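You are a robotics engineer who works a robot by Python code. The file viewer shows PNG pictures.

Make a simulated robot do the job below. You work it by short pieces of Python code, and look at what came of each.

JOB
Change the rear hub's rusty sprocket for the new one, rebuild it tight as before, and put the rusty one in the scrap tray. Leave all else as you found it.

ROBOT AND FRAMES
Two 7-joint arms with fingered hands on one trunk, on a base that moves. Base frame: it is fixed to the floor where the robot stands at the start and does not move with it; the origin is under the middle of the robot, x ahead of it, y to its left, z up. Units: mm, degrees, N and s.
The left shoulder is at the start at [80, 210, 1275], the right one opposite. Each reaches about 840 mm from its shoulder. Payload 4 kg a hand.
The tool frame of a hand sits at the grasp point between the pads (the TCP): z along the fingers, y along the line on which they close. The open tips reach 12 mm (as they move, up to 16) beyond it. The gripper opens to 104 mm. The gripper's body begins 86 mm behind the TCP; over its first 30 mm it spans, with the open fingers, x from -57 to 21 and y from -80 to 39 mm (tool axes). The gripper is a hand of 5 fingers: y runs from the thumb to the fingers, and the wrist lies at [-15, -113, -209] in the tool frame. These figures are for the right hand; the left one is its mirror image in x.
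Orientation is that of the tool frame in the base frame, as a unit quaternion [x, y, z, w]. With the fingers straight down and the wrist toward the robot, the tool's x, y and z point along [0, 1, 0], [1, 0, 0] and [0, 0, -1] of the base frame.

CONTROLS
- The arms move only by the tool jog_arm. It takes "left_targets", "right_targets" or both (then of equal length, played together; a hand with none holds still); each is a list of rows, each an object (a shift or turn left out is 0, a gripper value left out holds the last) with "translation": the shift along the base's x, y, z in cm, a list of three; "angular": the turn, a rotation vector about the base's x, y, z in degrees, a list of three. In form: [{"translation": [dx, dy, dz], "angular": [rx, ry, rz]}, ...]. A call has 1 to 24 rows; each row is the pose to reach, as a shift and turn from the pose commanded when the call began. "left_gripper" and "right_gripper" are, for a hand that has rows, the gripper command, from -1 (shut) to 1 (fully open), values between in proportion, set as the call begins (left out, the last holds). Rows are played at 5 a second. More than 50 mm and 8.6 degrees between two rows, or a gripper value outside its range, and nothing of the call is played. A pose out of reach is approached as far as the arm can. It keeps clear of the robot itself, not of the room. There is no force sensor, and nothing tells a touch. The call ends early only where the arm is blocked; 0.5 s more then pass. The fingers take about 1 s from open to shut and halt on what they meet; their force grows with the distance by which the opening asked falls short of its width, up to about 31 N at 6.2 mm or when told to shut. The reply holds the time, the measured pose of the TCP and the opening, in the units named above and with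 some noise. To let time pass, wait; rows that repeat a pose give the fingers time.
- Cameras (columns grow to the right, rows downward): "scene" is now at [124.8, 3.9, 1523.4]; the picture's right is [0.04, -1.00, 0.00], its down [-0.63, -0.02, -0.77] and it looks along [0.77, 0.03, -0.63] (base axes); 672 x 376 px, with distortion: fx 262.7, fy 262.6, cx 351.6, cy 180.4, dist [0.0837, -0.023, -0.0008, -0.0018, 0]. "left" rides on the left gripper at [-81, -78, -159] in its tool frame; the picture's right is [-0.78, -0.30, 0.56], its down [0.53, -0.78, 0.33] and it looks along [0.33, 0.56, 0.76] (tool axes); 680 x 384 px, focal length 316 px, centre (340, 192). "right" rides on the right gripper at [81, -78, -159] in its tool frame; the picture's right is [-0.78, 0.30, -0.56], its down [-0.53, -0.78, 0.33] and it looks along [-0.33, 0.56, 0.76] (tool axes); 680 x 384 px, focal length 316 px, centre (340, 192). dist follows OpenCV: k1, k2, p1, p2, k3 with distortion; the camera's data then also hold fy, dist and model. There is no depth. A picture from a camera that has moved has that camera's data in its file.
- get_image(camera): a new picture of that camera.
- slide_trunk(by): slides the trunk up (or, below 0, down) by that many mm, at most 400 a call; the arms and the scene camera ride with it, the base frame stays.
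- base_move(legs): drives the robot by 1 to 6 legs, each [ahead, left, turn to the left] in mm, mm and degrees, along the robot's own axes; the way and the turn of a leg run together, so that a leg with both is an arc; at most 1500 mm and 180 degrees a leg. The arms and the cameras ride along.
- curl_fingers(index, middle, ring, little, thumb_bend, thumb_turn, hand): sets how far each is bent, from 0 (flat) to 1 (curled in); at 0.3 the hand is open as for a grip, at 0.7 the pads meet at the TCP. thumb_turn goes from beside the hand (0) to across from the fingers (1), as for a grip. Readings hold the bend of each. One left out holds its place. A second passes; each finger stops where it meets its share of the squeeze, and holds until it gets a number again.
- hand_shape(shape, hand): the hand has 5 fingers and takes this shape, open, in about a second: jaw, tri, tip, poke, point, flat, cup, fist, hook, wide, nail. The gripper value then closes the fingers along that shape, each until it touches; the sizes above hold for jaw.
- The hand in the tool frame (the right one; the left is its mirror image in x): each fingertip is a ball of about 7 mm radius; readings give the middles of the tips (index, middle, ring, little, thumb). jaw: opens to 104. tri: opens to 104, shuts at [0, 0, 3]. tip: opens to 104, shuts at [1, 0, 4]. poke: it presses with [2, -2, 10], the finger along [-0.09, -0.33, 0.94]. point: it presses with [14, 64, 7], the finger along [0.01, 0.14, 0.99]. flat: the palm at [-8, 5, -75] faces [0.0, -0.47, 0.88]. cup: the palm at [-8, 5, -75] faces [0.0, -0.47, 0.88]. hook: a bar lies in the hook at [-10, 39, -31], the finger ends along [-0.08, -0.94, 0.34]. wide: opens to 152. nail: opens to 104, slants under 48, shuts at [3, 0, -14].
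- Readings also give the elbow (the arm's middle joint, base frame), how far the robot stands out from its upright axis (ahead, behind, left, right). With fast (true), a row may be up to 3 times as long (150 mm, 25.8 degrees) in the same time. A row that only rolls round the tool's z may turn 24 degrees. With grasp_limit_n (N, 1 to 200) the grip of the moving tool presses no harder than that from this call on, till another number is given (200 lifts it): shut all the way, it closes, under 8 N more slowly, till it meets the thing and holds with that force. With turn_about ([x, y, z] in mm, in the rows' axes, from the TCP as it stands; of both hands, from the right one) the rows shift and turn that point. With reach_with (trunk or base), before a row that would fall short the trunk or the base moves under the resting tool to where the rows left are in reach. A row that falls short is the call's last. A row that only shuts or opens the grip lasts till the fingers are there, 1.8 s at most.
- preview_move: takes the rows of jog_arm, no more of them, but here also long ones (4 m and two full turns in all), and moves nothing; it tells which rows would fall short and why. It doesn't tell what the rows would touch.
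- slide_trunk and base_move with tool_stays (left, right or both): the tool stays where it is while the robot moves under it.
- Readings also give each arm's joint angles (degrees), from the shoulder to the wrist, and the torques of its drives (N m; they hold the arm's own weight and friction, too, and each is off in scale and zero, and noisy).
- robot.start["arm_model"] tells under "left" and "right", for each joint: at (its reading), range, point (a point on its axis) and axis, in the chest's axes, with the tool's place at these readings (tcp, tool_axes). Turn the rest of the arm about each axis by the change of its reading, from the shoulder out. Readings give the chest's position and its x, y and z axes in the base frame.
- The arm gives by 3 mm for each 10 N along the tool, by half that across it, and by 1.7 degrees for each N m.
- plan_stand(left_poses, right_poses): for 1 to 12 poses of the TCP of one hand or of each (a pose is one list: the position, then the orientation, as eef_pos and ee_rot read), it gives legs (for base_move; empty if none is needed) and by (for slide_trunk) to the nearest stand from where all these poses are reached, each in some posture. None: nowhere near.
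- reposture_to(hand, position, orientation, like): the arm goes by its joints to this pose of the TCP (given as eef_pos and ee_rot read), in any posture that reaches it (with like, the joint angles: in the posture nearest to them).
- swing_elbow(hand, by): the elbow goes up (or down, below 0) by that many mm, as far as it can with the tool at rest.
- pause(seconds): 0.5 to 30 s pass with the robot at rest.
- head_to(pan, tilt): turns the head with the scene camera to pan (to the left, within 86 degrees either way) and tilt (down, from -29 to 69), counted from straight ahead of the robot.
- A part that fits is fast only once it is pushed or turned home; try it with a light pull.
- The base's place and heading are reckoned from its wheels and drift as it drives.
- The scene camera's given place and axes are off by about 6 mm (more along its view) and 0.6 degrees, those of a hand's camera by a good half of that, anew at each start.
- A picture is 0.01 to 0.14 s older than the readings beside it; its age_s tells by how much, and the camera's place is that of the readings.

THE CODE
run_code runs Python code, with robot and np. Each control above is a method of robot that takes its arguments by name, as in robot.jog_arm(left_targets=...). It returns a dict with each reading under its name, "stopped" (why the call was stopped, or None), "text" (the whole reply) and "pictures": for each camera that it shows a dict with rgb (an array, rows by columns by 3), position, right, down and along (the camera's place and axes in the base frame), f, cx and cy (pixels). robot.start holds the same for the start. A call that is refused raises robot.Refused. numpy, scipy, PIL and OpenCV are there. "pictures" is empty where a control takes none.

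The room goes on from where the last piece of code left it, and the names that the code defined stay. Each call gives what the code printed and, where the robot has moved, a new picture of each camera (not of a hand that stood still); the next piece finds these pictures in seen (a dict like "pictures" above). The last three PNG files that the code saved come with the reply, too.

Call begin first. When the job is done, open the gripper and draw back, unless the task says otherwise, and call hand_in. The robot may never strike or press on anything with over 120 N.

Request:
begin()

```text
The code runs in /workdir/runs/start0.
t: 0.0
left_eef_pos: [524.1, 289.7, 1283.9]
left_ee_rot: [0.707, 0.707, -0.001, -0.001]
left_width: 103.9
left_shape: jaw
left_bend: [0.3, 0.3, 0.3, 0.3, 0.3, 0.97]
left_fingertips: [[-6.3, 57.3, 2.1], [11.3, 59.1, 3.9], [28.4, 60.3, 0.4], [42.1, 56.4, -18.8], [-0.3, -59.9, 1.7]]
left_joint angles: [41.3, 85.9, -30.9, 87.9, 54.4, -115.5, 20.9]
left_joint torques: [0.3, 12.54, 3.04, 1.94, -0.47, 0.89, 0.26]
left_elbow: [299.1, 414.7, 1235.4]
right_eef_pos: [554.6, -206.8, 1275.1]
right_ee_rot: [0.707, 0.707, 0.0, -0.002]
right_width: 103.6
right_shape: jaw
right_bend: [0.3, 0.3, 0.3, 0.3, 0.3, 0.97]
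right_fingertips: [[5.7, 57.5, 3.3], [-10.5, 58.9, 3.8], [-28.0, 59.0, 0.2], [-43.4, 56.5, -19.1], [-0.3, -58.5, 2.1]]
right_joint angles: [26.9, 85.5, -32.7, 85.0, 44.9, -115.6, 27.1]
right_joint torques: [-0.63, 12.87, 3.35, 1.12, -0.33, 0.77, -0.01]
right_elbow: [341.2, -357.3, 1236.5]
trunk travel left (down, up): [-650.0, 190.0]
robot x, y, heading: [-1.8, -0.1, -0.1]
stands out: [631.0, 270.0, 489.0, 428.0]
chest position: [3.9, -0.0, 1275.4]
chest axes: [[1.0, 0.0, -0.0031], [0.0, 1.0, -0.0003], [0.0031, 0.0003, 1.0]]
head pan, tilt: [2.2, 39.1]
at 0 s; pictures: scene, right, left
```

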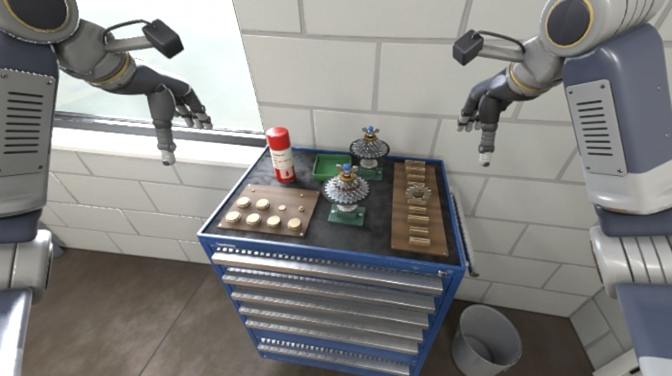

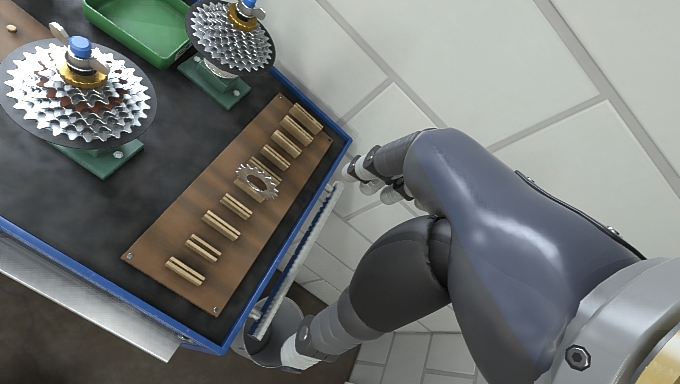

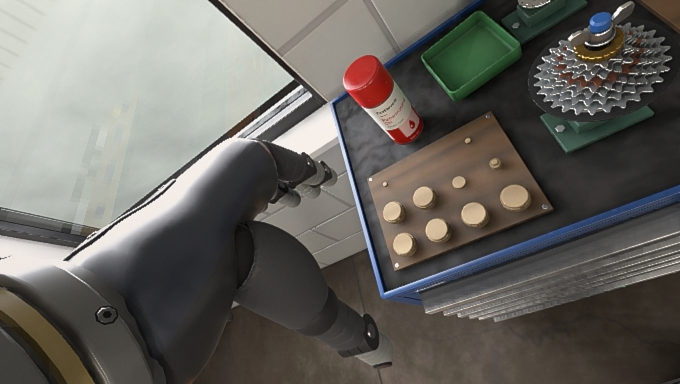

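```python
from PIL import Image
import cv2
S=robot.start
print(S.keys())
for k,p in S['pictures'].items():
    print(k,{a:b for a,b in p.items() if a!='rgb'})
def crop(p,box,s,name):
    im=Image.fromarray(p['rgb']).crop(box)
    im=im.resize((im.width*s,im.height*s),Image.BICUBIC); im.save(name)
crop(S['pictures']['scene'],(190,110,480,290),4,'a.png')
crop(S['pictures']['right'],(0,0,340,320),3,'b.png')
crop(S['pictures']['left'],(340,0,680,300),3,'c.png')
print(S['arm_model'])
```

```text
dict_keys(['stopped', 'text', 't', 'left_eef_pos', 'left_ee_rot', 'left_width', 'left_shape', 'left_bend', 'left_fingertips', 'left_joint angles', 'left_joint torques', 'left_elbow', 'right_eef_pos', 'right_ee_rot', 'right_width', 'right_shape', 'right_bend', 'right_fingertips', 'right_joint angles', 'right_joint torques', 'right_elbow', 'trunk travel left (down, up)', 'robot x, y, heading', 'stands out', 'chest position', 'chest axes', 'head pan, tilt', 'pictures', 'arm_model'])
scene {'position': array([ 124.8,    3.9, 1523.4]), 'right': array([ 3.780e-02, -9.993e-01,  2.000e-04]), 'down': array([-0.6333, -0.0241, -0.7736]), 'along': array([ 0.773 ,  0.0291, -0.6337]), 'f': 262.7, 'cx': 351.6, 'cy': 180.4, 'fy': 262.6, 'dist': array([ 0.0837, -0.023 , -0.0008, -0.0018,  0.    ]), 'model': 'radial', 'age_s': 0.019}
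right {'position': array([ 478.6, -124.3, 1435.2]), 'right': array([ 0.2961, -0.7769,  0.5557]), 'down': array([-0.7769, -0.5343, -0.333 ]), 'along': array([ 0.5556, -0.333 , -0.7619]), 'f': 316.0, 'cx': 340.0, 'cy': 192.0, 'age_s': 0.048}
left {'position': array([ 446.9,  208. , 1442.5]), 'right': array([-0.2967, -0.776 , -0.5566]), 'down': array([-0.7765,  0.5353, -0.3324]), 'along': array([ 0.5559,  0.3336, -0.7613]), 'f': 316.0, 'cx': 340.0, 'cy': 192.0, 'age_s': 0.028}
{'left': {'at': [41.28, 85.92, -30.94, 87.88, 54.4, -115.51, 20.87], 'range': [[-107.0, 107.0], [-66.0, 124.0], [-147.0, 147.0], [2.0, 147.0], [-164.0, 164.0], [-115.0, 115.0], [-172.0, 172.0]], 'point': [[75.8, 209.6, 70.4], [76.1, 209.6, 0.4], [143.5, 268.9, -5.8], [293.3, 414.0, -37.3], [318.0, 369.7, 46.6], [401.6, 304.0, 220.7], [444.0, 304.1, 165.0]], 'axis': [[-0.0031, -0.0003, 1.0], [0.6598, -0.7515, 0.0018], [-0.7498, -0.6581, 0.0686], [0.54, -0.6685, -0.5114], [-0.4099, 0.3219, -0.8535], [-0.2834, -0.9343, -0.2163], [-0.6059, -0.0004, 0.7955]], 'slides': [False, False, False, False, False, False, False], 'tcp': [516.2, 289.1, 12.1], 'tool_axes': [[0.0, 1.0, 0.0004], [1.0, 0.0, 0.0052], [0.0052, 0.0004, -1.0]]}, 'right': {'at': [26.93, 85.48, -32.72, 85.02, 44.95, -115.56, 27.13], 'range': [[-107.0, 107.0], [-66.0, 124.0], [-147.0, 147.0], [2.0, 147.0], [-164.0, 164.0], [-115.0, 115.0], [-172.0, 172.0]], 'point': [[75.8, -210.4, 70.3], [76.1, -210.4, 0.3], [156.1, -251.0, -6.6], [336.7, -354.9, -39.4], [355.8, -305.7, 43.2], [432.8, -221.9, 212.6], [475.2, -221.8, 156.9]], 'axis': [[0.0031, 0.0003, -1.0], [-0.453, -0.8915, -0.0017], [0.889, -0.4515, -0.0763], [-0.3447, -0.7695, 0.5376], [0.3775, 0.4107, 0.8299], [0.3632, -0.8901, 0.2753], [0.6056, 0.001, -0.7958]], 'slides': [False, False, False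, False, False, False, False], 'tcp': [547.2, -206.6, 3.9], 'tool_axes': [[-0.0003, 1.0, 0.001], [1.0, 0.0003, 0.0048], [0.0048, 0.001, -1.0]]}}
at 0 s; pictures: a.png, b.png, c.png
```

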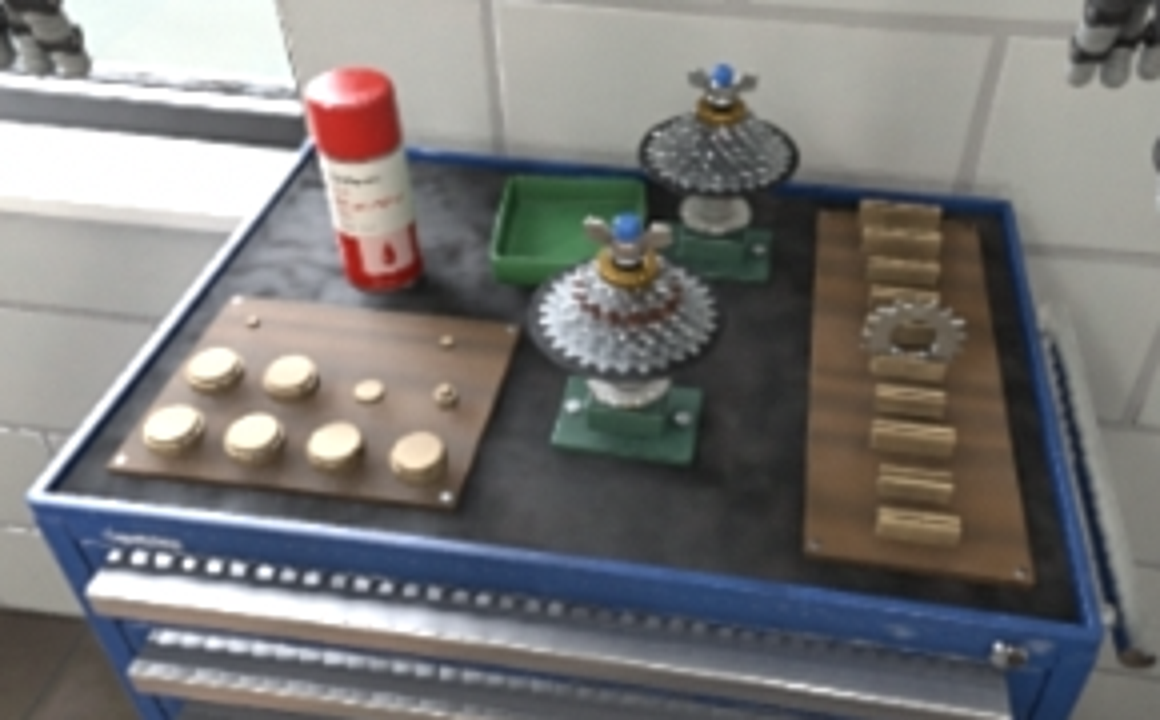

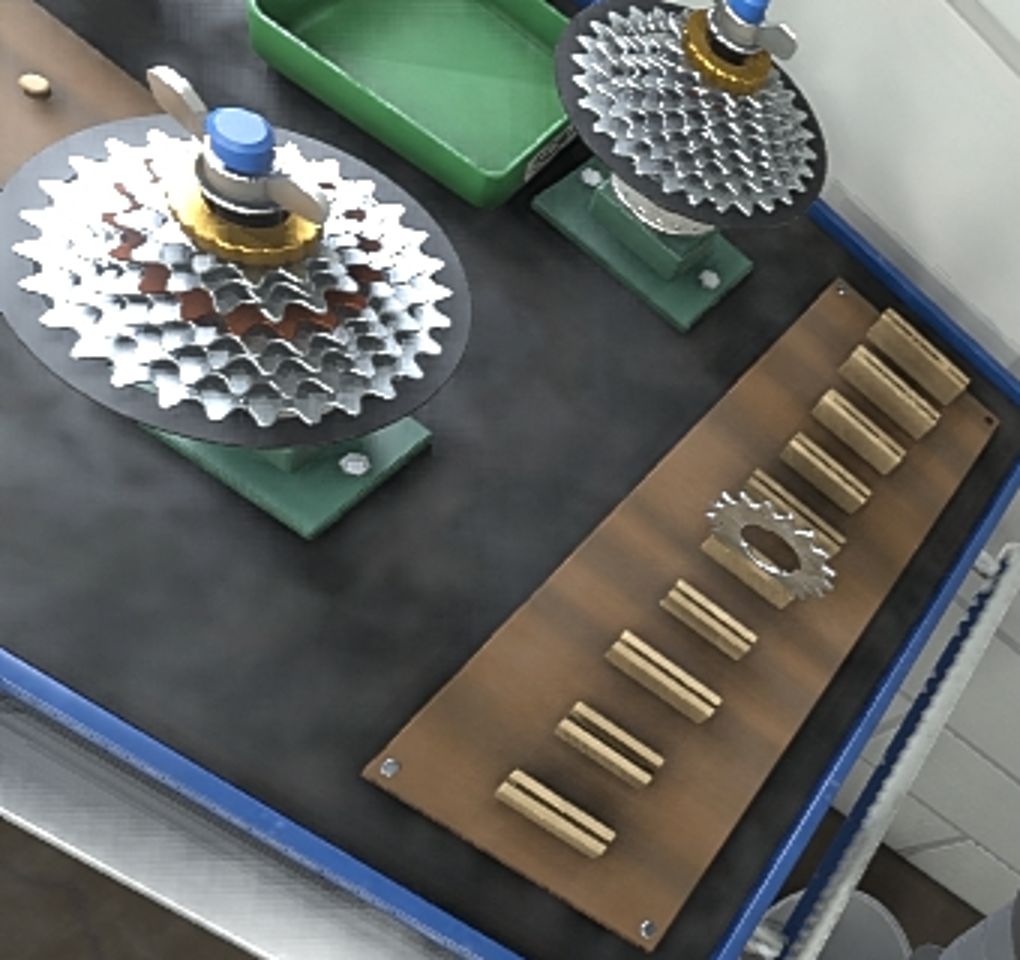

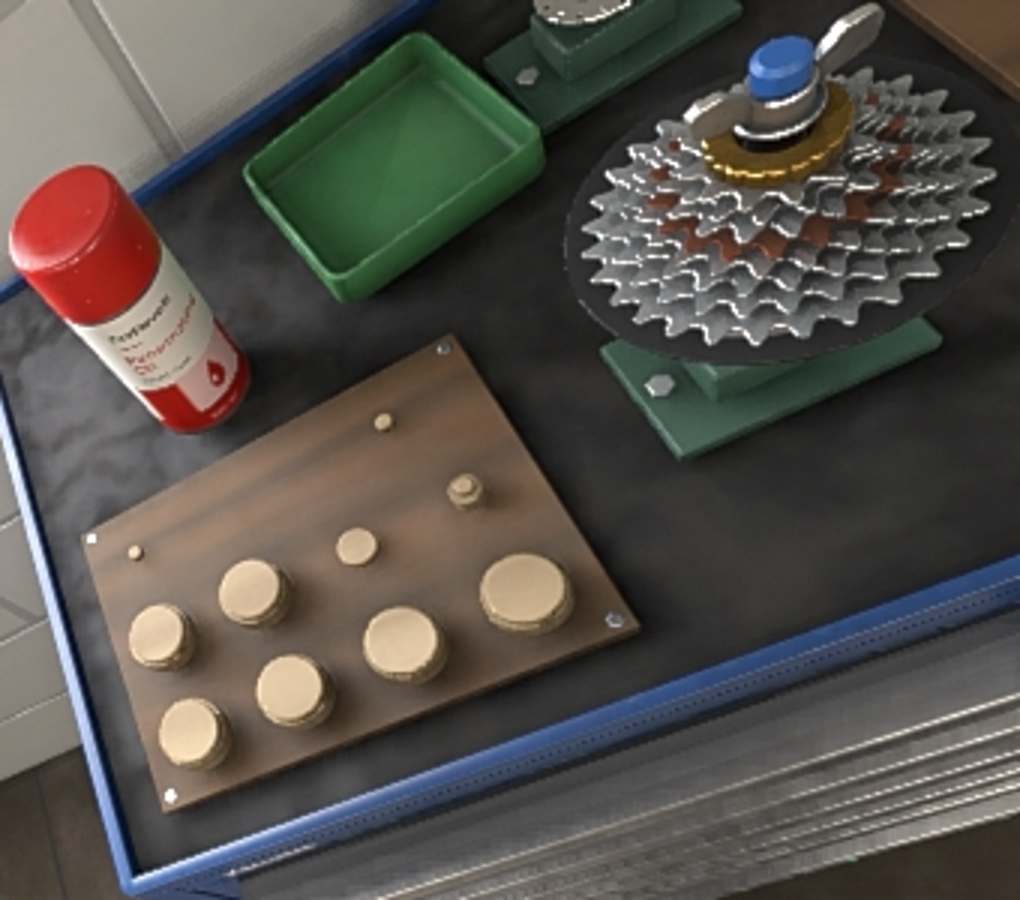

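```python
from scipy.spatial.transform import Rotation as Rot
def ray(p,u,v):
    if 'dist' in p and p.get('dist') is not None:
        K=np.array([[p['f'],0,p['cx']],[0,p.get('fy',p['f']),p['cy']],[0,0,1]])
        x,y=cv2.undistortPoints(np.array([[[u,v]]],float),K,np.array(p['dist'],float))[0,0]
    else:
        x,y=(u-p['cx'])/p['f'],(v-p['cy'])/p['f']
    d=x*np.array(p['right'])+y*np.array(p['down'])+np.array(p['along'])
    return np.array(p['position'],float),d/np.linalg.norm(d)
def tri(obs):
    A=np.zeros((3,3));b=np.zeros(3);R=[]
    for p,u,v in obs:
        o,d=ray(p,u,v);M=np.eye(3)-np.outer(d,d);A+=M;b+=M@o;R.append((o,M))
    X=np.linalg.solve(A,b)
    return X.round(1),[round(float(np.linalg.norm(M@(X-o))),1) for o,M in R]
def onz(p,u,v,z):
    o,d=ray(p,u,v);return (o+d*(z-o[2])/d[2]).round(1)
def proj(p,X):
    X=np.atleast_2d(np.array(X,float))-np.array(p['position'])
    c=np.stack([X@np.array(p['right']),X@np.array(p['down']),X@np.array(p['along'])],1)
    if 'dist' in p and p.get('dist') is not None:
        K=np.array([[p['f'],0,p['cx']],[0,p.get('fy',p['f']),p['cy']],[0,0,1]])
        return cv2.projectPoints(c,np.zeros(3),np.zeros(3),K,np.array(p['dist'],float))[0][:,0]
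    return np.stack([p['cx']+p['f']*c[:,0]/c[:,2],p['cy']+p['f']*c[:,1]/c[:,2]],1)
P0=S['pictures'];sc,ri,le=P0['scene'],P0['right'],P0['left']
print('cap',tri([(sc,190+627/4,110+222/4),(ri,240/3,127/3),(le,340+781/3,57/3)]))
print('cap2',tri([(sc,190+722/4,110+72/4),(ri,748/3,3/3)]))
print('bolt L',tri([(sc,190+572/4,110+406/4),(le,340+659/3,385/3)]))
print('bolt R',tri([(sc,190+682/4,110+418/4),(ri,355/3,463/3)]))
print('new',tri([(sc,190+914/4,110+333/4),(ri,770/3,546/3)]))
print('rack corner',tri([(sc,190+814/4,110+545/4),(ri,389/3,767/3)]),tri([(sc,190+1021/4,110+574/4),(ri,647/3,929/3)]))
print('peg',tri([(sc,190+447/4,110+341/4),(ri,35/3,84/3),(le,340+384/3,421/3)]))
print('pegbig',tri([(sc,190+419/4,110+451/4),(le,340+524/3,588/3)]))
print('board c',tri([(sc,190+446/4,110+496/4),(le,340+614/3,620/3)]),tri([(sc,190+120/4,110+460/4),(le,340+170/3,796/3)]))
print('can top',tri([(sc,190+350/4,110+88/4),(le,340+62/3,217/3)]))
print('tray',tri([(sc,190+644/4,110+182/4),(le,340+419/3,35/3)]),tri([(sc,190+493/4,110+255/4),(le,340+333/3,278/3)]))
```

```text
cap (array([ 666.6,   33.4, 1133.5]), [5.4, 4.5, 3.4])
cap2 (array([ 903.2,  -28.4, 1109.5]), [0.5, 0.5])
bolt L (array([665. ,  74.7, 966.4]), [5.9, 5.9])
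bolt R (array([674.2,  -2.1, 941. ]), [0.3, 0.3])
new (array([ 734.3, -180. ,  978.7]), [1.0, 1.0])
rack corner (array([562.1, -92.2, 941.1]), [0.7, 0.7]) (array([ 546. , -224.1,  941. ]), [1.4, 1.4])
peg (array([736.5, 178.5, 962.6]), [7.5, 5.1, 5.6])
pegbig (array([609.5, 173.8, 975. ]), [5.6, 5.6])
board c (array([581.6, 151.5, 962.2]), [5.5, 5.5]) (array([609.7, 378.9, 957.8]), [7.3, 7.3])
can top (array([ 815.8,  246.3, 1139.6]), [4.3, 4.3])
tray (array([926.7,  34.8, 987. ]), [3.0, 3.0]) (array([812.6, 154.2, 988.8]), [4.7, 4.7])
at 0 s; pictures: none, as the robot has not moved
```

```python
import time, pickle
last=dict(S)
def upd(r):
    global last
    last=r
    if r.get('stopped'): print('STOPPED:',r['stopped'])
    return r
def pose(h,r=None):
    r=r or last
    return np.array(r[h+'_eef_pos'],float),Rot.from_quat(r[h+'_ee_rot'])
cmd={h:pose(h) for h in('left','right')}
def resync(h): cmd[h]=pose(h)
RD=Rot.from_matrix(np.array([[0,1,0],[1,0,0],[0,0,-1.]]).T)
def Rz(a): return Rot.from_euler('z',a,degrees=True)
def Ry(a): return Rot.from_euler('y',a,degrees=True)
def Rx(a): return Rot.from_euler('x',a,degrees=True)
def mkrows(h,ps):
    p0,R0=cmd[h]
    return [{'translation':((np.array(p)-p0)/10).tolist(),'angular':(R*R0.inv()).as_rotvec(degrees=True).tolist()} for p,R in ps]
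def interp(p0,R0,p1,R1,step,astep):
    p1=np.array(p1,float);rv=(R1*R0.inv()).as_rotvec(degrees=True)
    n=max(1,int(np.ceil(max(np.linalg.norm(p1-p0)/step,np.linalg.norm(rv)/astep))))
    return [(p0+(p1-p0)*i/n,Rot.from_rotvec(rv*i/n,degrees=True)*R0) for i in range(1,n+1)]
def play(h,ps,grip=None,**kw):
    r=None
    for i in range(0,len(ps),24):
        ch=ps[i:i+24]
        a={h+'_targets':mkrows(h,ch)}
        if grip is not None and i==0: a[h+'_gripper']=grip
        r=upd(robot.jog_arm(**a,**kw))
        cmd[h]=(np.array(ch[-1][0],float),ch[-1][1])
        p,R=pose(h)
        if r.get('stopped') or 'short' in r['text']:
            print(r['text'][:600]); resync(h); break
    return r
def go(h,p=None,R=None,step=30,astep=7,grip=None,**kw):
    p0,R0=cmd[h]
    if p is None:p=p0
    if R is None:R=R0
    return play(h,interp(p0,R0,p,R,step,astep),grip,**kw)
def st(h):
    p,R=pose(h)
    print(h,'t',last['t'],'pos',p,'err',(p-cmd[h][0]).round(1),'rot err',(R*cmd[h][1].inv()).as_rotvec(degrees=True).round(1),'w',last[h+'_width'],'q',last[h+'_joint angles'])
def prev(h,p,R):
    r=robot.preview_move(**{h+'_targets':mkrows(h,[(p,R)])});return r['text']
shots=[]
def snap(c):
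    r=robot.get_image(camera=c);p=dict(r['pictures'][c]);p['cam']=c
    if c!='scene': p['tool']=pose(c,r) if c+'_eef_pos' in r else pose(c)
    p['rd']={k:v for k,v in r.items() if k not in('pictures',)}
    shots.append(p);return p
r=upd(robot.slide_trunk(by=100)); print(r['text'])
resync('left');resync('right')
print(prev('right',[690,-50,1215],RD))
p=snap('right');print(p['rd'].keys())
```

```text
t: 1.9
left_eef_pos: [525.5, 289.6, 1383.8]
left_ee_rot: [0.707, 0.707, -0.001, -0.001]
left_width: 103.9
left_shape: jaw
left_bend: [0.3, 0.3, 0.3, 0.3, 0.3, 0.97]
left_fingertips: [[-6.3, 57.3, 2.1], [11.3, 59.1, 3.9], [28.4, 60.3, 0.4], [42.1, 56.4, -18.8], [-0.3, -59.9, 1.7]]
left_joint angles: [41.3, 85.8, -30.9, 87.9, 54.4, -115.6, 20.8]
left_joint torques: [-0.03, 12.65, 3.54, 1.38, -0.38, 0.78, 0.22]
left_elbow: [296.6, 413.6, 1334.4]
right_eef_pos: [555.7, -205.8, 1373.7]
right_ee_rot: [0.707, 0.707, -0.001, -0.002]
right_width: 103.6
right_shape: jaw
right_bend: [0.3, 0.3, 0.3, 0.3, 0.3, 0.97]
right_fingertips: [[5.7, 57.5, 3.3], [-10.5, 58.9, 3.8], [-28.0, 59.0, 0.2], [-43.4, 56.5, -19.1], [-0.3, -58.5, 2.1]]
right_joint angles: [26.9, 85.4, -32.8, 85.0, 44.9, -115.5, 27.2]
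right_joint torques: [-0.79, 13.24, 3.47, 0.97, -0.24, 0.71, -0.02]
right_elbow: [339.4, -354.0, 1336.3]
trunk travel left (down, up): [-750.0, 90.0]
robot x, y, heading: [-1.8, -0.1, -0.1]
stands out: [632.0, 270.0, 489.0, 428.0]
chest position: [4.3, 0.4, 1375.2]
chest axes: [[1.0, 0.0, -0.0033], [0.0, 1.0, -0.0003], [0.0033, 0.0003, 1.0]]
head pan, tilt: [2.2, 39.1]
every row is in reach
right fingertips at the last pose, as now bent (base frame): [[746.0, -44.0, 1215.0], [747.0, -61.0, 1214.0], [747.0, -78.0, 1218.0], [745.0, -93.0, 1237.0], [629.0, -50.0, 1215.0]]
dict_keys(['stopped', 'text', 'taken'])
at 2 s; pictures: scene, right, left
```

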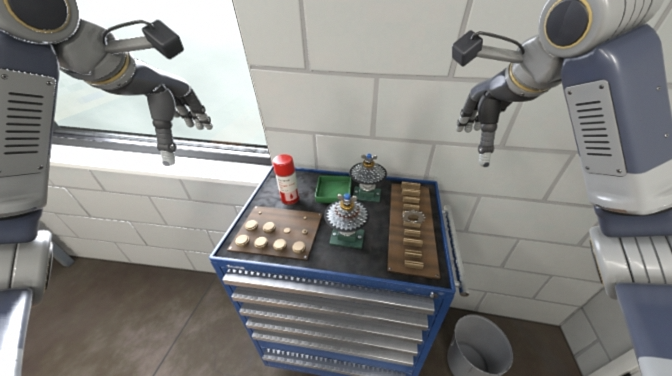

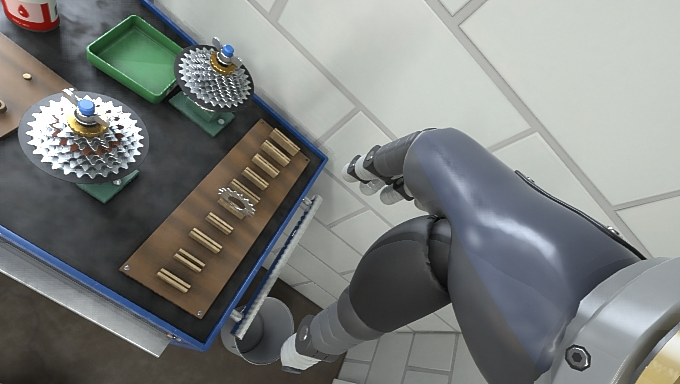

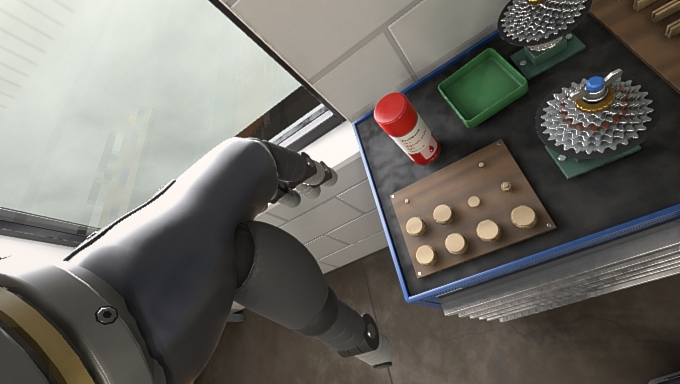

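```python
def big(p,name,box=None,s=2):
    im=Image.fromarray(p['rgb'])
    if box: im=im.crop(box)
    im.resize((int(im.width*s),int(im.height*s)),Image.LANCZOS).save(name)
def around(p,X,name,r=70,s=6):
    u,v=proj(p,X)[0];box=(int(u-r),int(v-r),int(u+r),int(v+r));big(p,name,box,s);print(name,'box',box,'scale',s);return box
go('right',[650,-40,1220],RD);st('right')
p1=snap('right');print(p1['rd'])
around(p1,[667,33,1100],'a.png',120,4)
go('right',[660,-75,1130],RD);st('right')
p2=snap('right')
around(p2,[667,33,1100],'b.png',120,4)
```

```text
right t 4.7 pos [ 647.7  -40.3 1221.7] err [-2.3 -0.3  1.7] rot err [-0.1 -0.1  0. ] w 103.7 q [9.0, 78.4, -57.3, 66.9, 37.3, -87.8, 43.5]
{'stopped': None, 'text': 'taken', 'taken': ''}
a.png box (76, 97, 316, 337) scale 4
right t 6.1 pos [ 658.   -75.9 1131.4] err [-2.  -0.9  1.4] rot err [-0.1 -0.1 -0. ] w 103.7 q [14.7, 67.2, -60.3, 68.0, 31.8, -78.0, 41.3]
b.png box (43, 35, 283, 275) scale 4
at 6 s; pictures: scene, right, a.png, b.png
```

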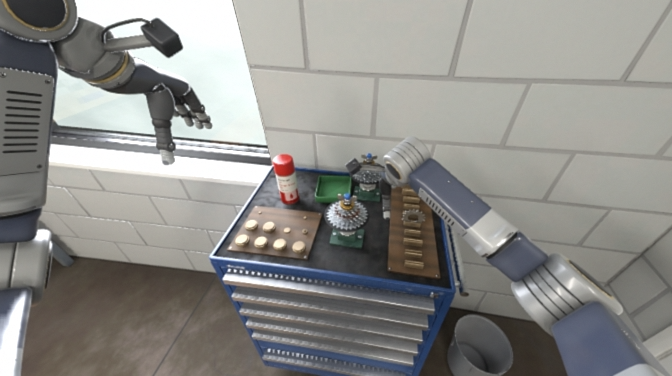

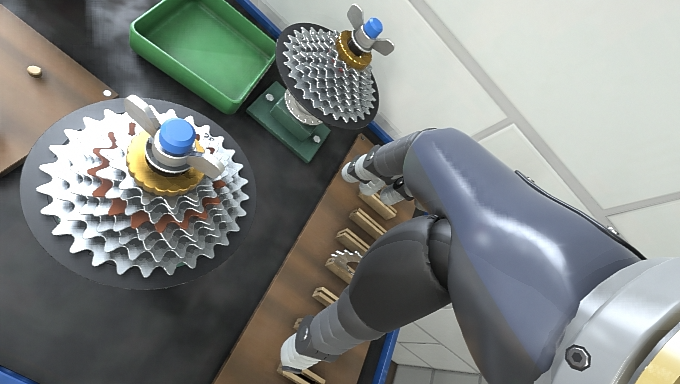

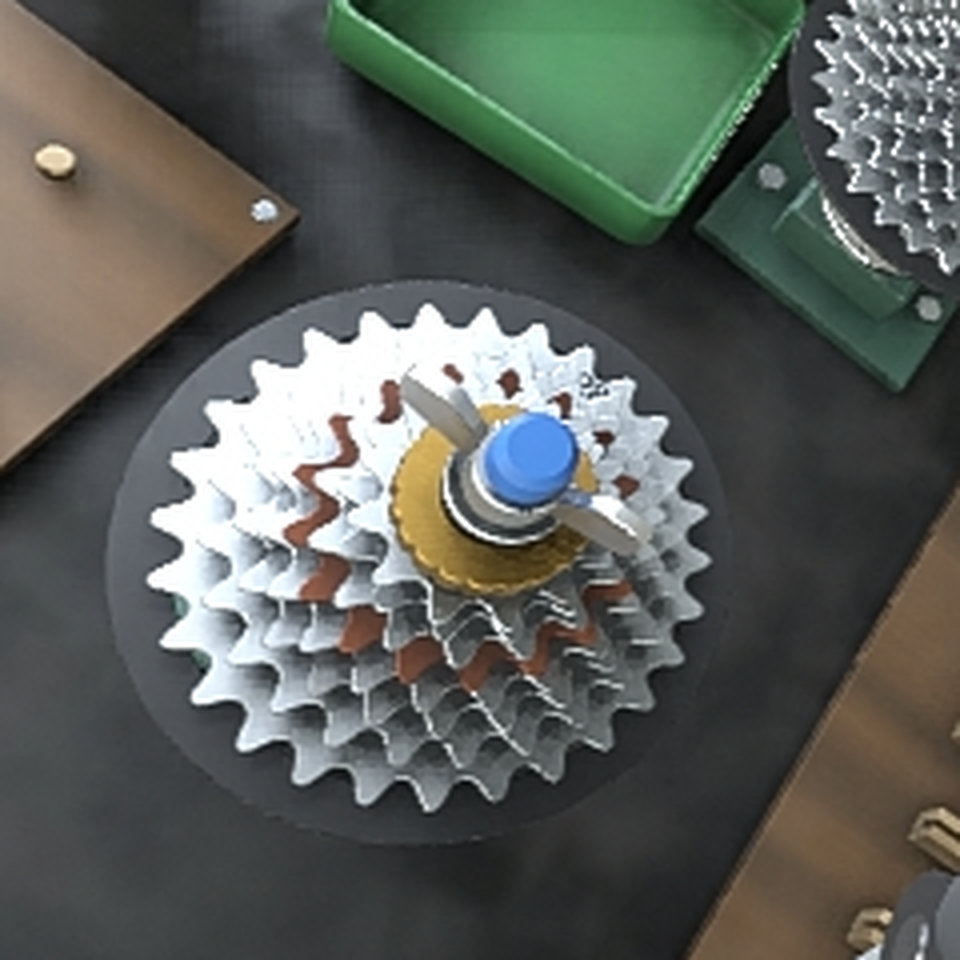

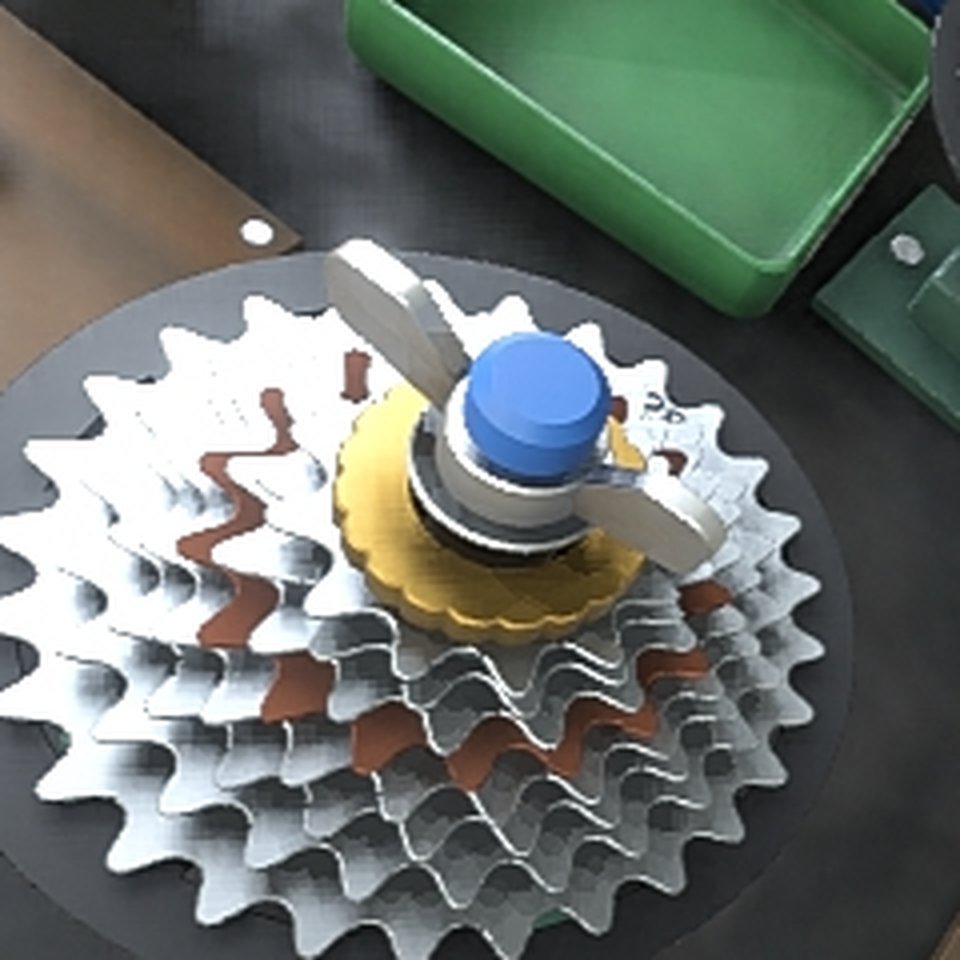

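```python
big(p2,'c.png',(260,0,410,170),6)
R1=Ry(-45)*RD
print(prev('right',[680,-90,1080],R1))
go('right',[680,-95,1130],R1)
go('right',[690,-90,1070],R1);st('right')
p3=snap('right')
around(p3,[667,33,1090],'a.png',100,5)
around(p3,[903,-28,1070],'b.png',60,8)
```

```text
every row is in reach
right fingertips at the last pose, as now bent (base frame): [[721.0, -84.0, 1121.0], [722.0, -101.0, 1121.0], [720.0, -118.0, 1124.0], [705.0, -133.0, 1136.0], [638.0, -90.0, 1039.0]]
right t 8.9 pos [ 686.3  -89.8 1075.8] err [-3.7  0.2  5.8] rot err [-0.1 -0.2 -0. ] w 103.7 q [26.8, 38.8, -73.3, 74.4, -43.9, -40.8, 84.4]
a.png box (34, 7, 234, 207) scale 5
b.png box (201, 81, 321, 201) scale 8
at 9 s; pictures: scene, right, c.png, a.png, b.png
```

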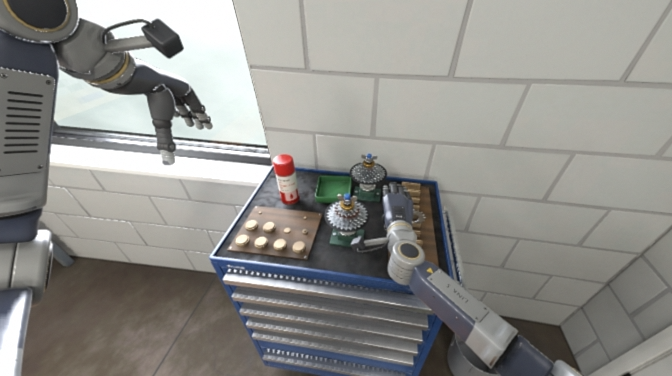

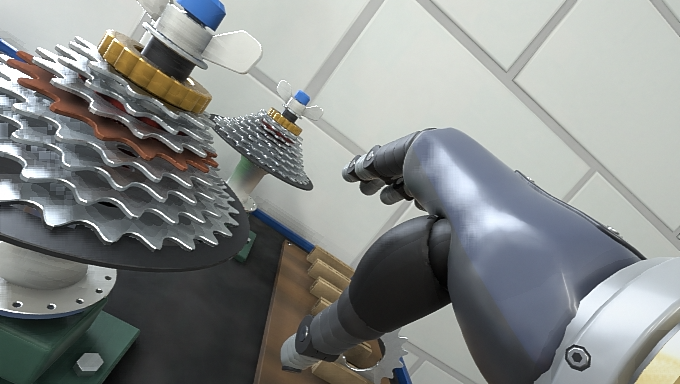

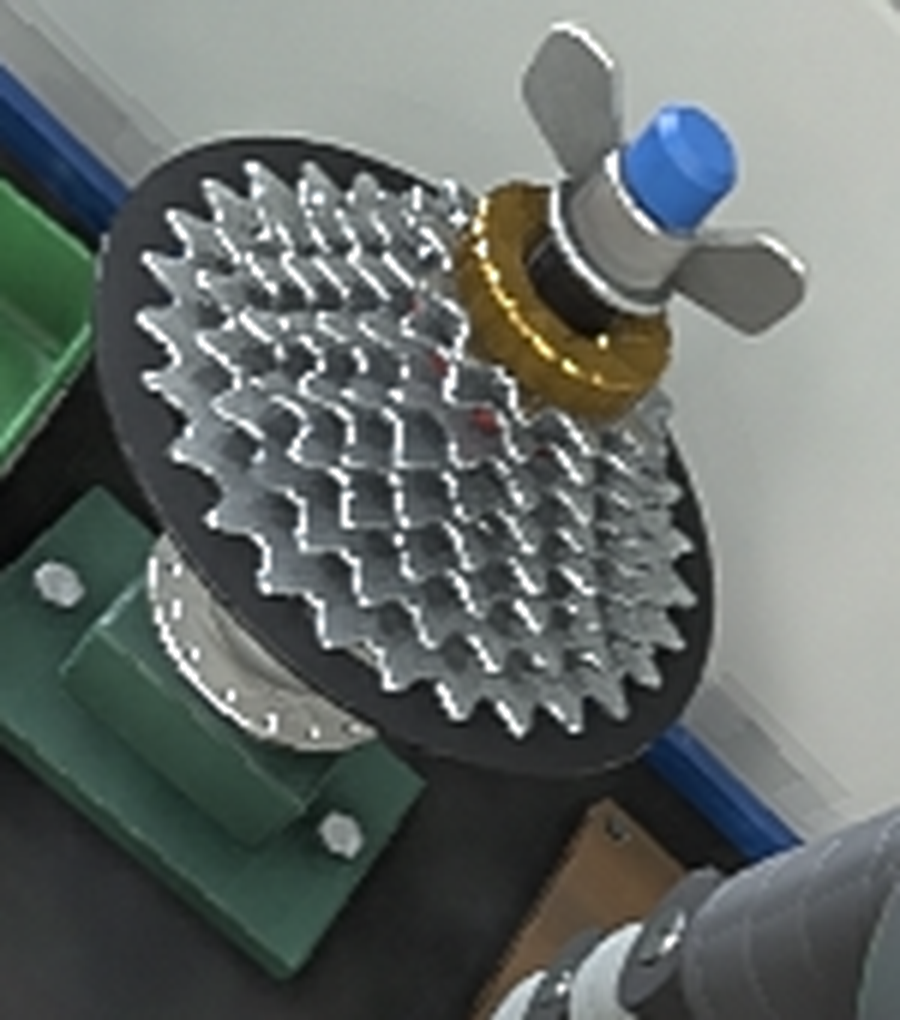

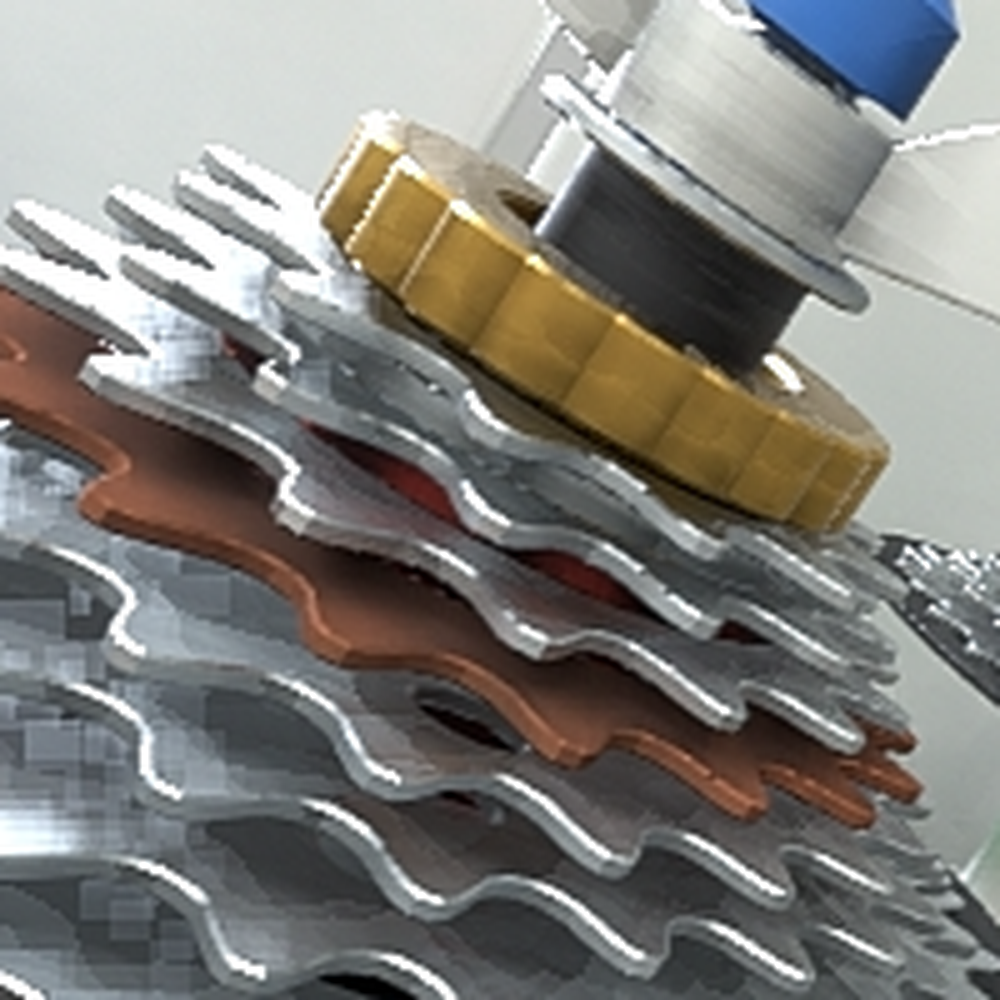

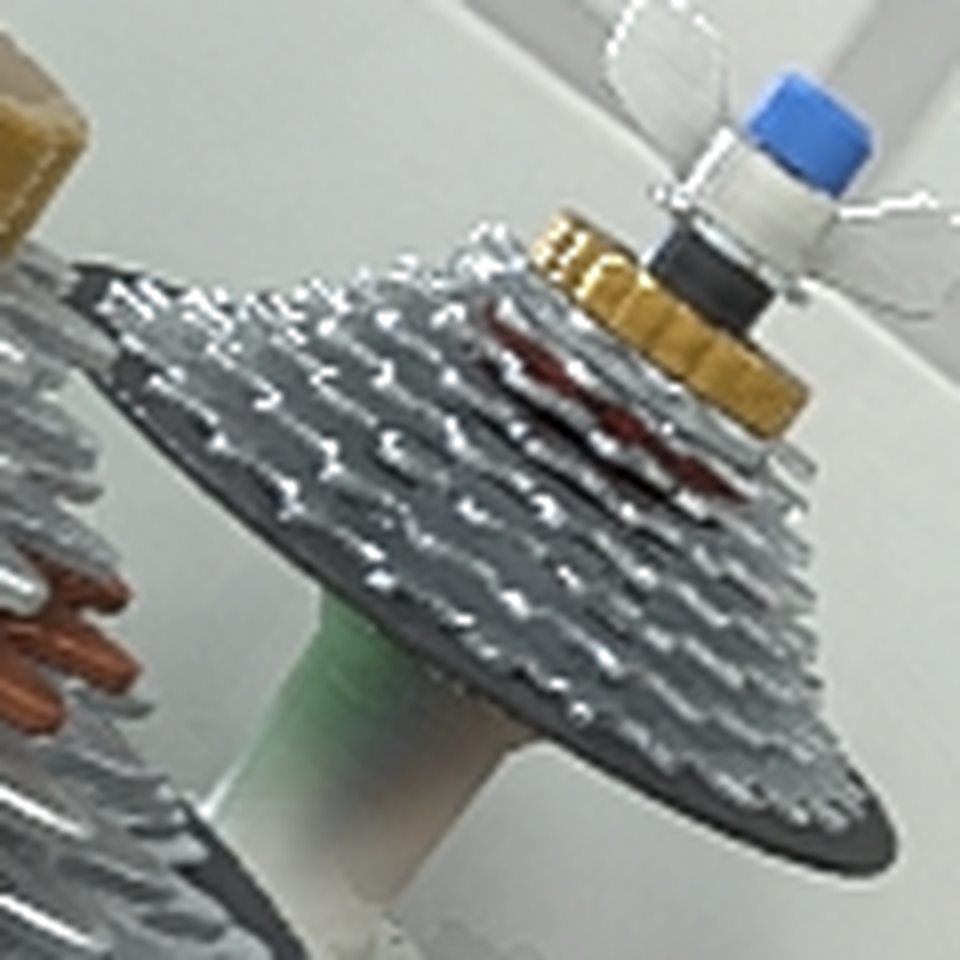

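```python
def virt(p,X,name=None,half=50,px=900,up=(0,0,1),grid=None,level=False):
    o=np.array(p['position'],float);X=np.array(X,float);a=X-o
    if level: a[2]=0
    D=np.linalg.norm(a);a/=D
    r=np.cross(a,up);r/=np.linalg.norm(r);d=np.cross(a,r)
    g=(np.arange(px)-px/2+.5)*2*half/px
    P=X+g[None,:,None]*r+g[:,None,None]*d
    uv=proj(p,P.reshape(-1,3)).reshape(px,px,2).astype(np.float32)
    im=cv2.remap(p['rgb'],uv[...,0]-.5,uv[...,1]-.5,cv2.INTER_CUBIC)
    if grid:
        for k in np.arange(-half//grid*grid,half+1,grid):
            q=int(round(px/2+k*px/2/half))
            cv2.line(im,(0,q),(12,q),(255,0,255),1);cv2.putText(im,'%g'%(round(X[2]-k,1) if level else k),(14,q+4),0,.45,(255,0,255),1)
            cv2.line(im,(q,0),(q,12),(255,0,255),1);cv2.putText(im,'%g'%k,(q-10,26),0,.45,(255,0,255),1)
    if name: Image.fromarray(im).save(name)
    return im
def topv(p,c,z,name=None,half=50,px=900,grid=10,circ=()):
    g=(np.arange(px)-px/2+.5)*2*half/px
    P=np.zeros((px,px,3));P[...,0]=c[0]-g[:,None];P[...,1]=c[1]-g[None,:];P[...,2]=z
    uv=proj(p,P.reshape(-1,3)).reshape(px,px,2).astype(np.float32)
    im=cv2.remap(p['rgb'],uv[...,0]-.5,uv[...,1]-.5,cv2.INTER_CUBIC)
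    s=px/2/half
    if grid:
        for k in np.arange(-(half//grid)*grid,half+1,grid):
            q=int(round(px/2+k*s))
            cv2.line(im,(0,q),(12,q),(255,0,255),1);cv2.putText(im,'%g'%round(c[0]-k,1),(14,q+4),0,.45,(255,0,255),1)
            cv2.line(im,(q,0),(q,12),(255,0,255),1);cv2.putText(im,'%g'%round(c[1]-k,1),(q-10,26),0,.45,(255,0,255),1)
    for r in circ: cv2.circle(im,(px//2,px//2),int(round(r*s)),(0,255,0),1,cv2.LINE_AA)
    if name: Image.fromarray(im).save(name)
    return im
go('right');st('right');go('right');st('right')
print(last['chest position'],last['chest axes'])
R2=Rz(25)*Ry(-55)*RD
print(prev('right',[690,-85,1070],R2))
```

```text
right t 9.2 pos [ 686.3  -90.  1076. ] err [-3.7  0.   6. ] rot err [-0.1 -0.2 -0. ] w 103.7 q [26.8, 38.8, -73.3, 74.4, -43.8, -40.8, 84.4]
right t 9.5 pos [ 686.4  -90.  1076.1] err [-3.6  0.   6.1] rot err [-0.1 -0.2 -0. ] w 103.7 q [26.8, 38.8, -73.3, 74.4, -43.8, -40.8, 84.3]
[3.8, 0.7, 1374.3] [[1.0, 0.0, -0.0029], [0.0, 1.0, -0.0006], [0.0029, 0.0006, 1.0]]
every row is in reach
right fingertips at the last pose, as now bent (base frame): [[718.0, -65.0, 1118.0], [726.0, -80.0, 1118.0], [730.0, -97.0, 1121.0], [721.0, -117.0, 1130.0], [659.0, -99.0, 1023.0]]
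at 10 s; pictures: scene
```

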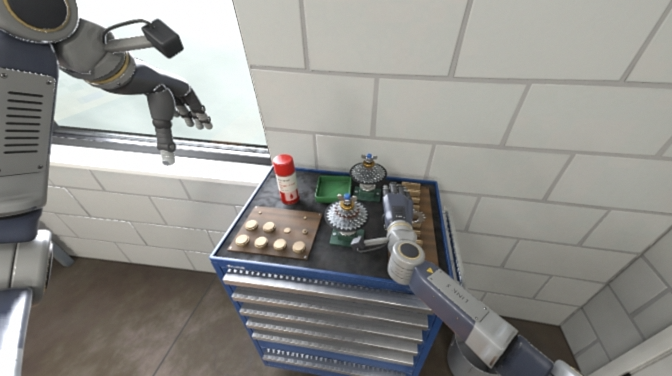

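```python
R2=Ry(-55)*RD
go('right',[712,-85,1066],R2);st('right')
p4=snap('right');print(p4['position'])
virt(p4,[670,33,1095],'a.png',half=50,px=1000,grid=5,level=True)
big(p4,'b.png',(0,0,340,300),3)
```

```text
right t 10.3 pos [ 710.4  -86.4 1069.2] err [-1.6 -1.4  3.2] rot err [-0.1 -0.2 -0. ] w 103.7 q [21.3, 38.5, -71.7, 63.0, -69.5, -39.9, 109.2]
[ 535.9   -4.2 1096. ]
at 10 s; pictures: scene, right, a.png, b.png
```

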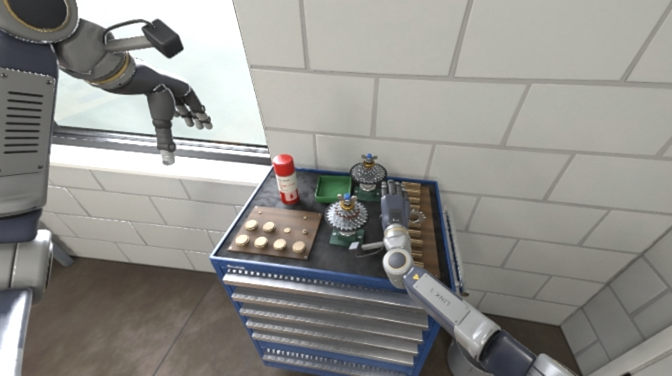

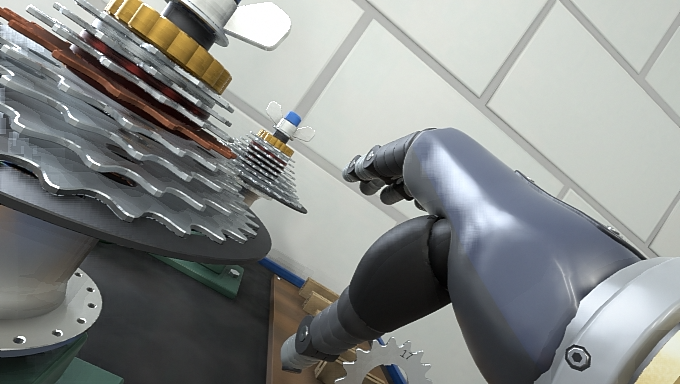

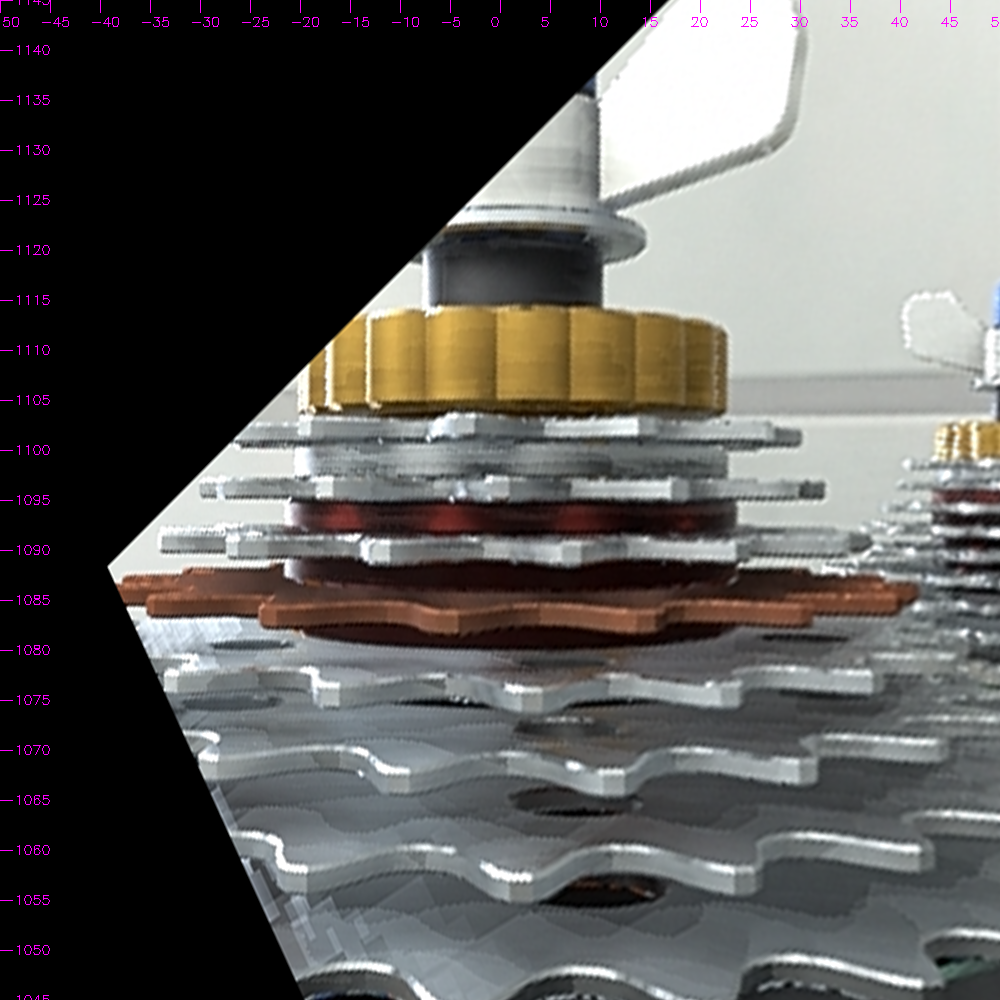

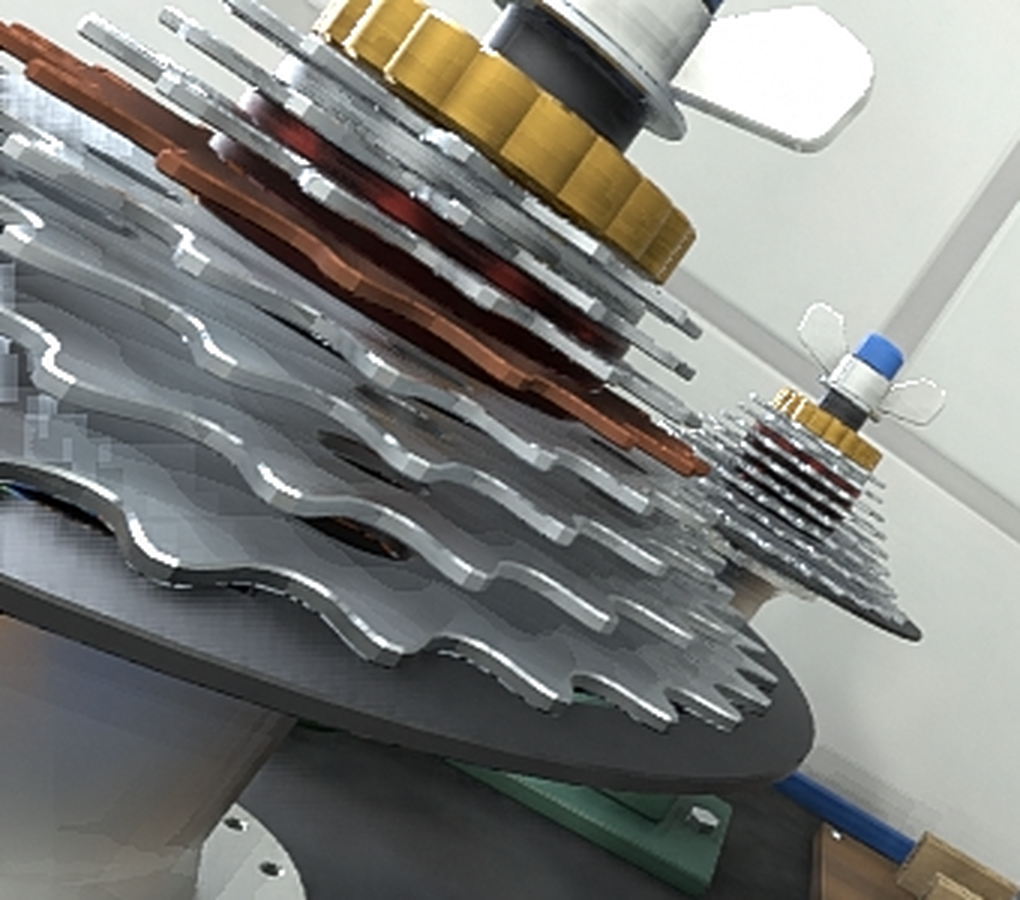

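```python
go('right',[690,-80,1100],R2);st('right')
p5=snap('right');print(p5['position'])
go('right',[690,-70,1115],Rz(12)*R2);st('right')
p6=snap('right');print(p6['position'])
virt(p6,[670,33,1120],'a.png',half=50,px=1000,grid=5,level=True)
go('right',[730,-240,1100],Ry(-30)*RD)
go('right',[750,-240,1060],Ry(-30)*RD);st('right')
p7=snap('right');print(p7['position'])
virt(p7,[734,-180,975],'b.png',half=60,px=900,grid=10)
```

```text
right t 11.2 pos [ 687.5  -81.  1103.3] err [-2.5 -1.   3.3] rot err [ 0.  -0.1 -0. ] w 103.7 q [25.1, 35.9, -71.1, 73.9, -62.5, -40.7, 96.3]
[5.1410e+02 3.0000e-01 1.1304e+03]
right t 12.0 pos [ 689.7  -71.6 1117.2] err [-0.3 -1.6  2.2] rot err [-0.2 -0.4  0.2] w 103.7 q [32.8, 38.7, -74.9, 76.1, -62.5, -25.0, 99.1]
[ 500.9  -28.4 1141.7]
right t 15.3 pos [ 747.7 -241.3 1062.2] err [-2.3 -1.3  2.2] rot err [ 0.1 -0.1  0. ] w 103.7 q [38.4, 65.2, -91.0, 60.2, 4.9, -25.3, 71.4]
[ 602.6 -160.  1161.3]
at 15 s; pictures: scene, right, a.png, b.png
```

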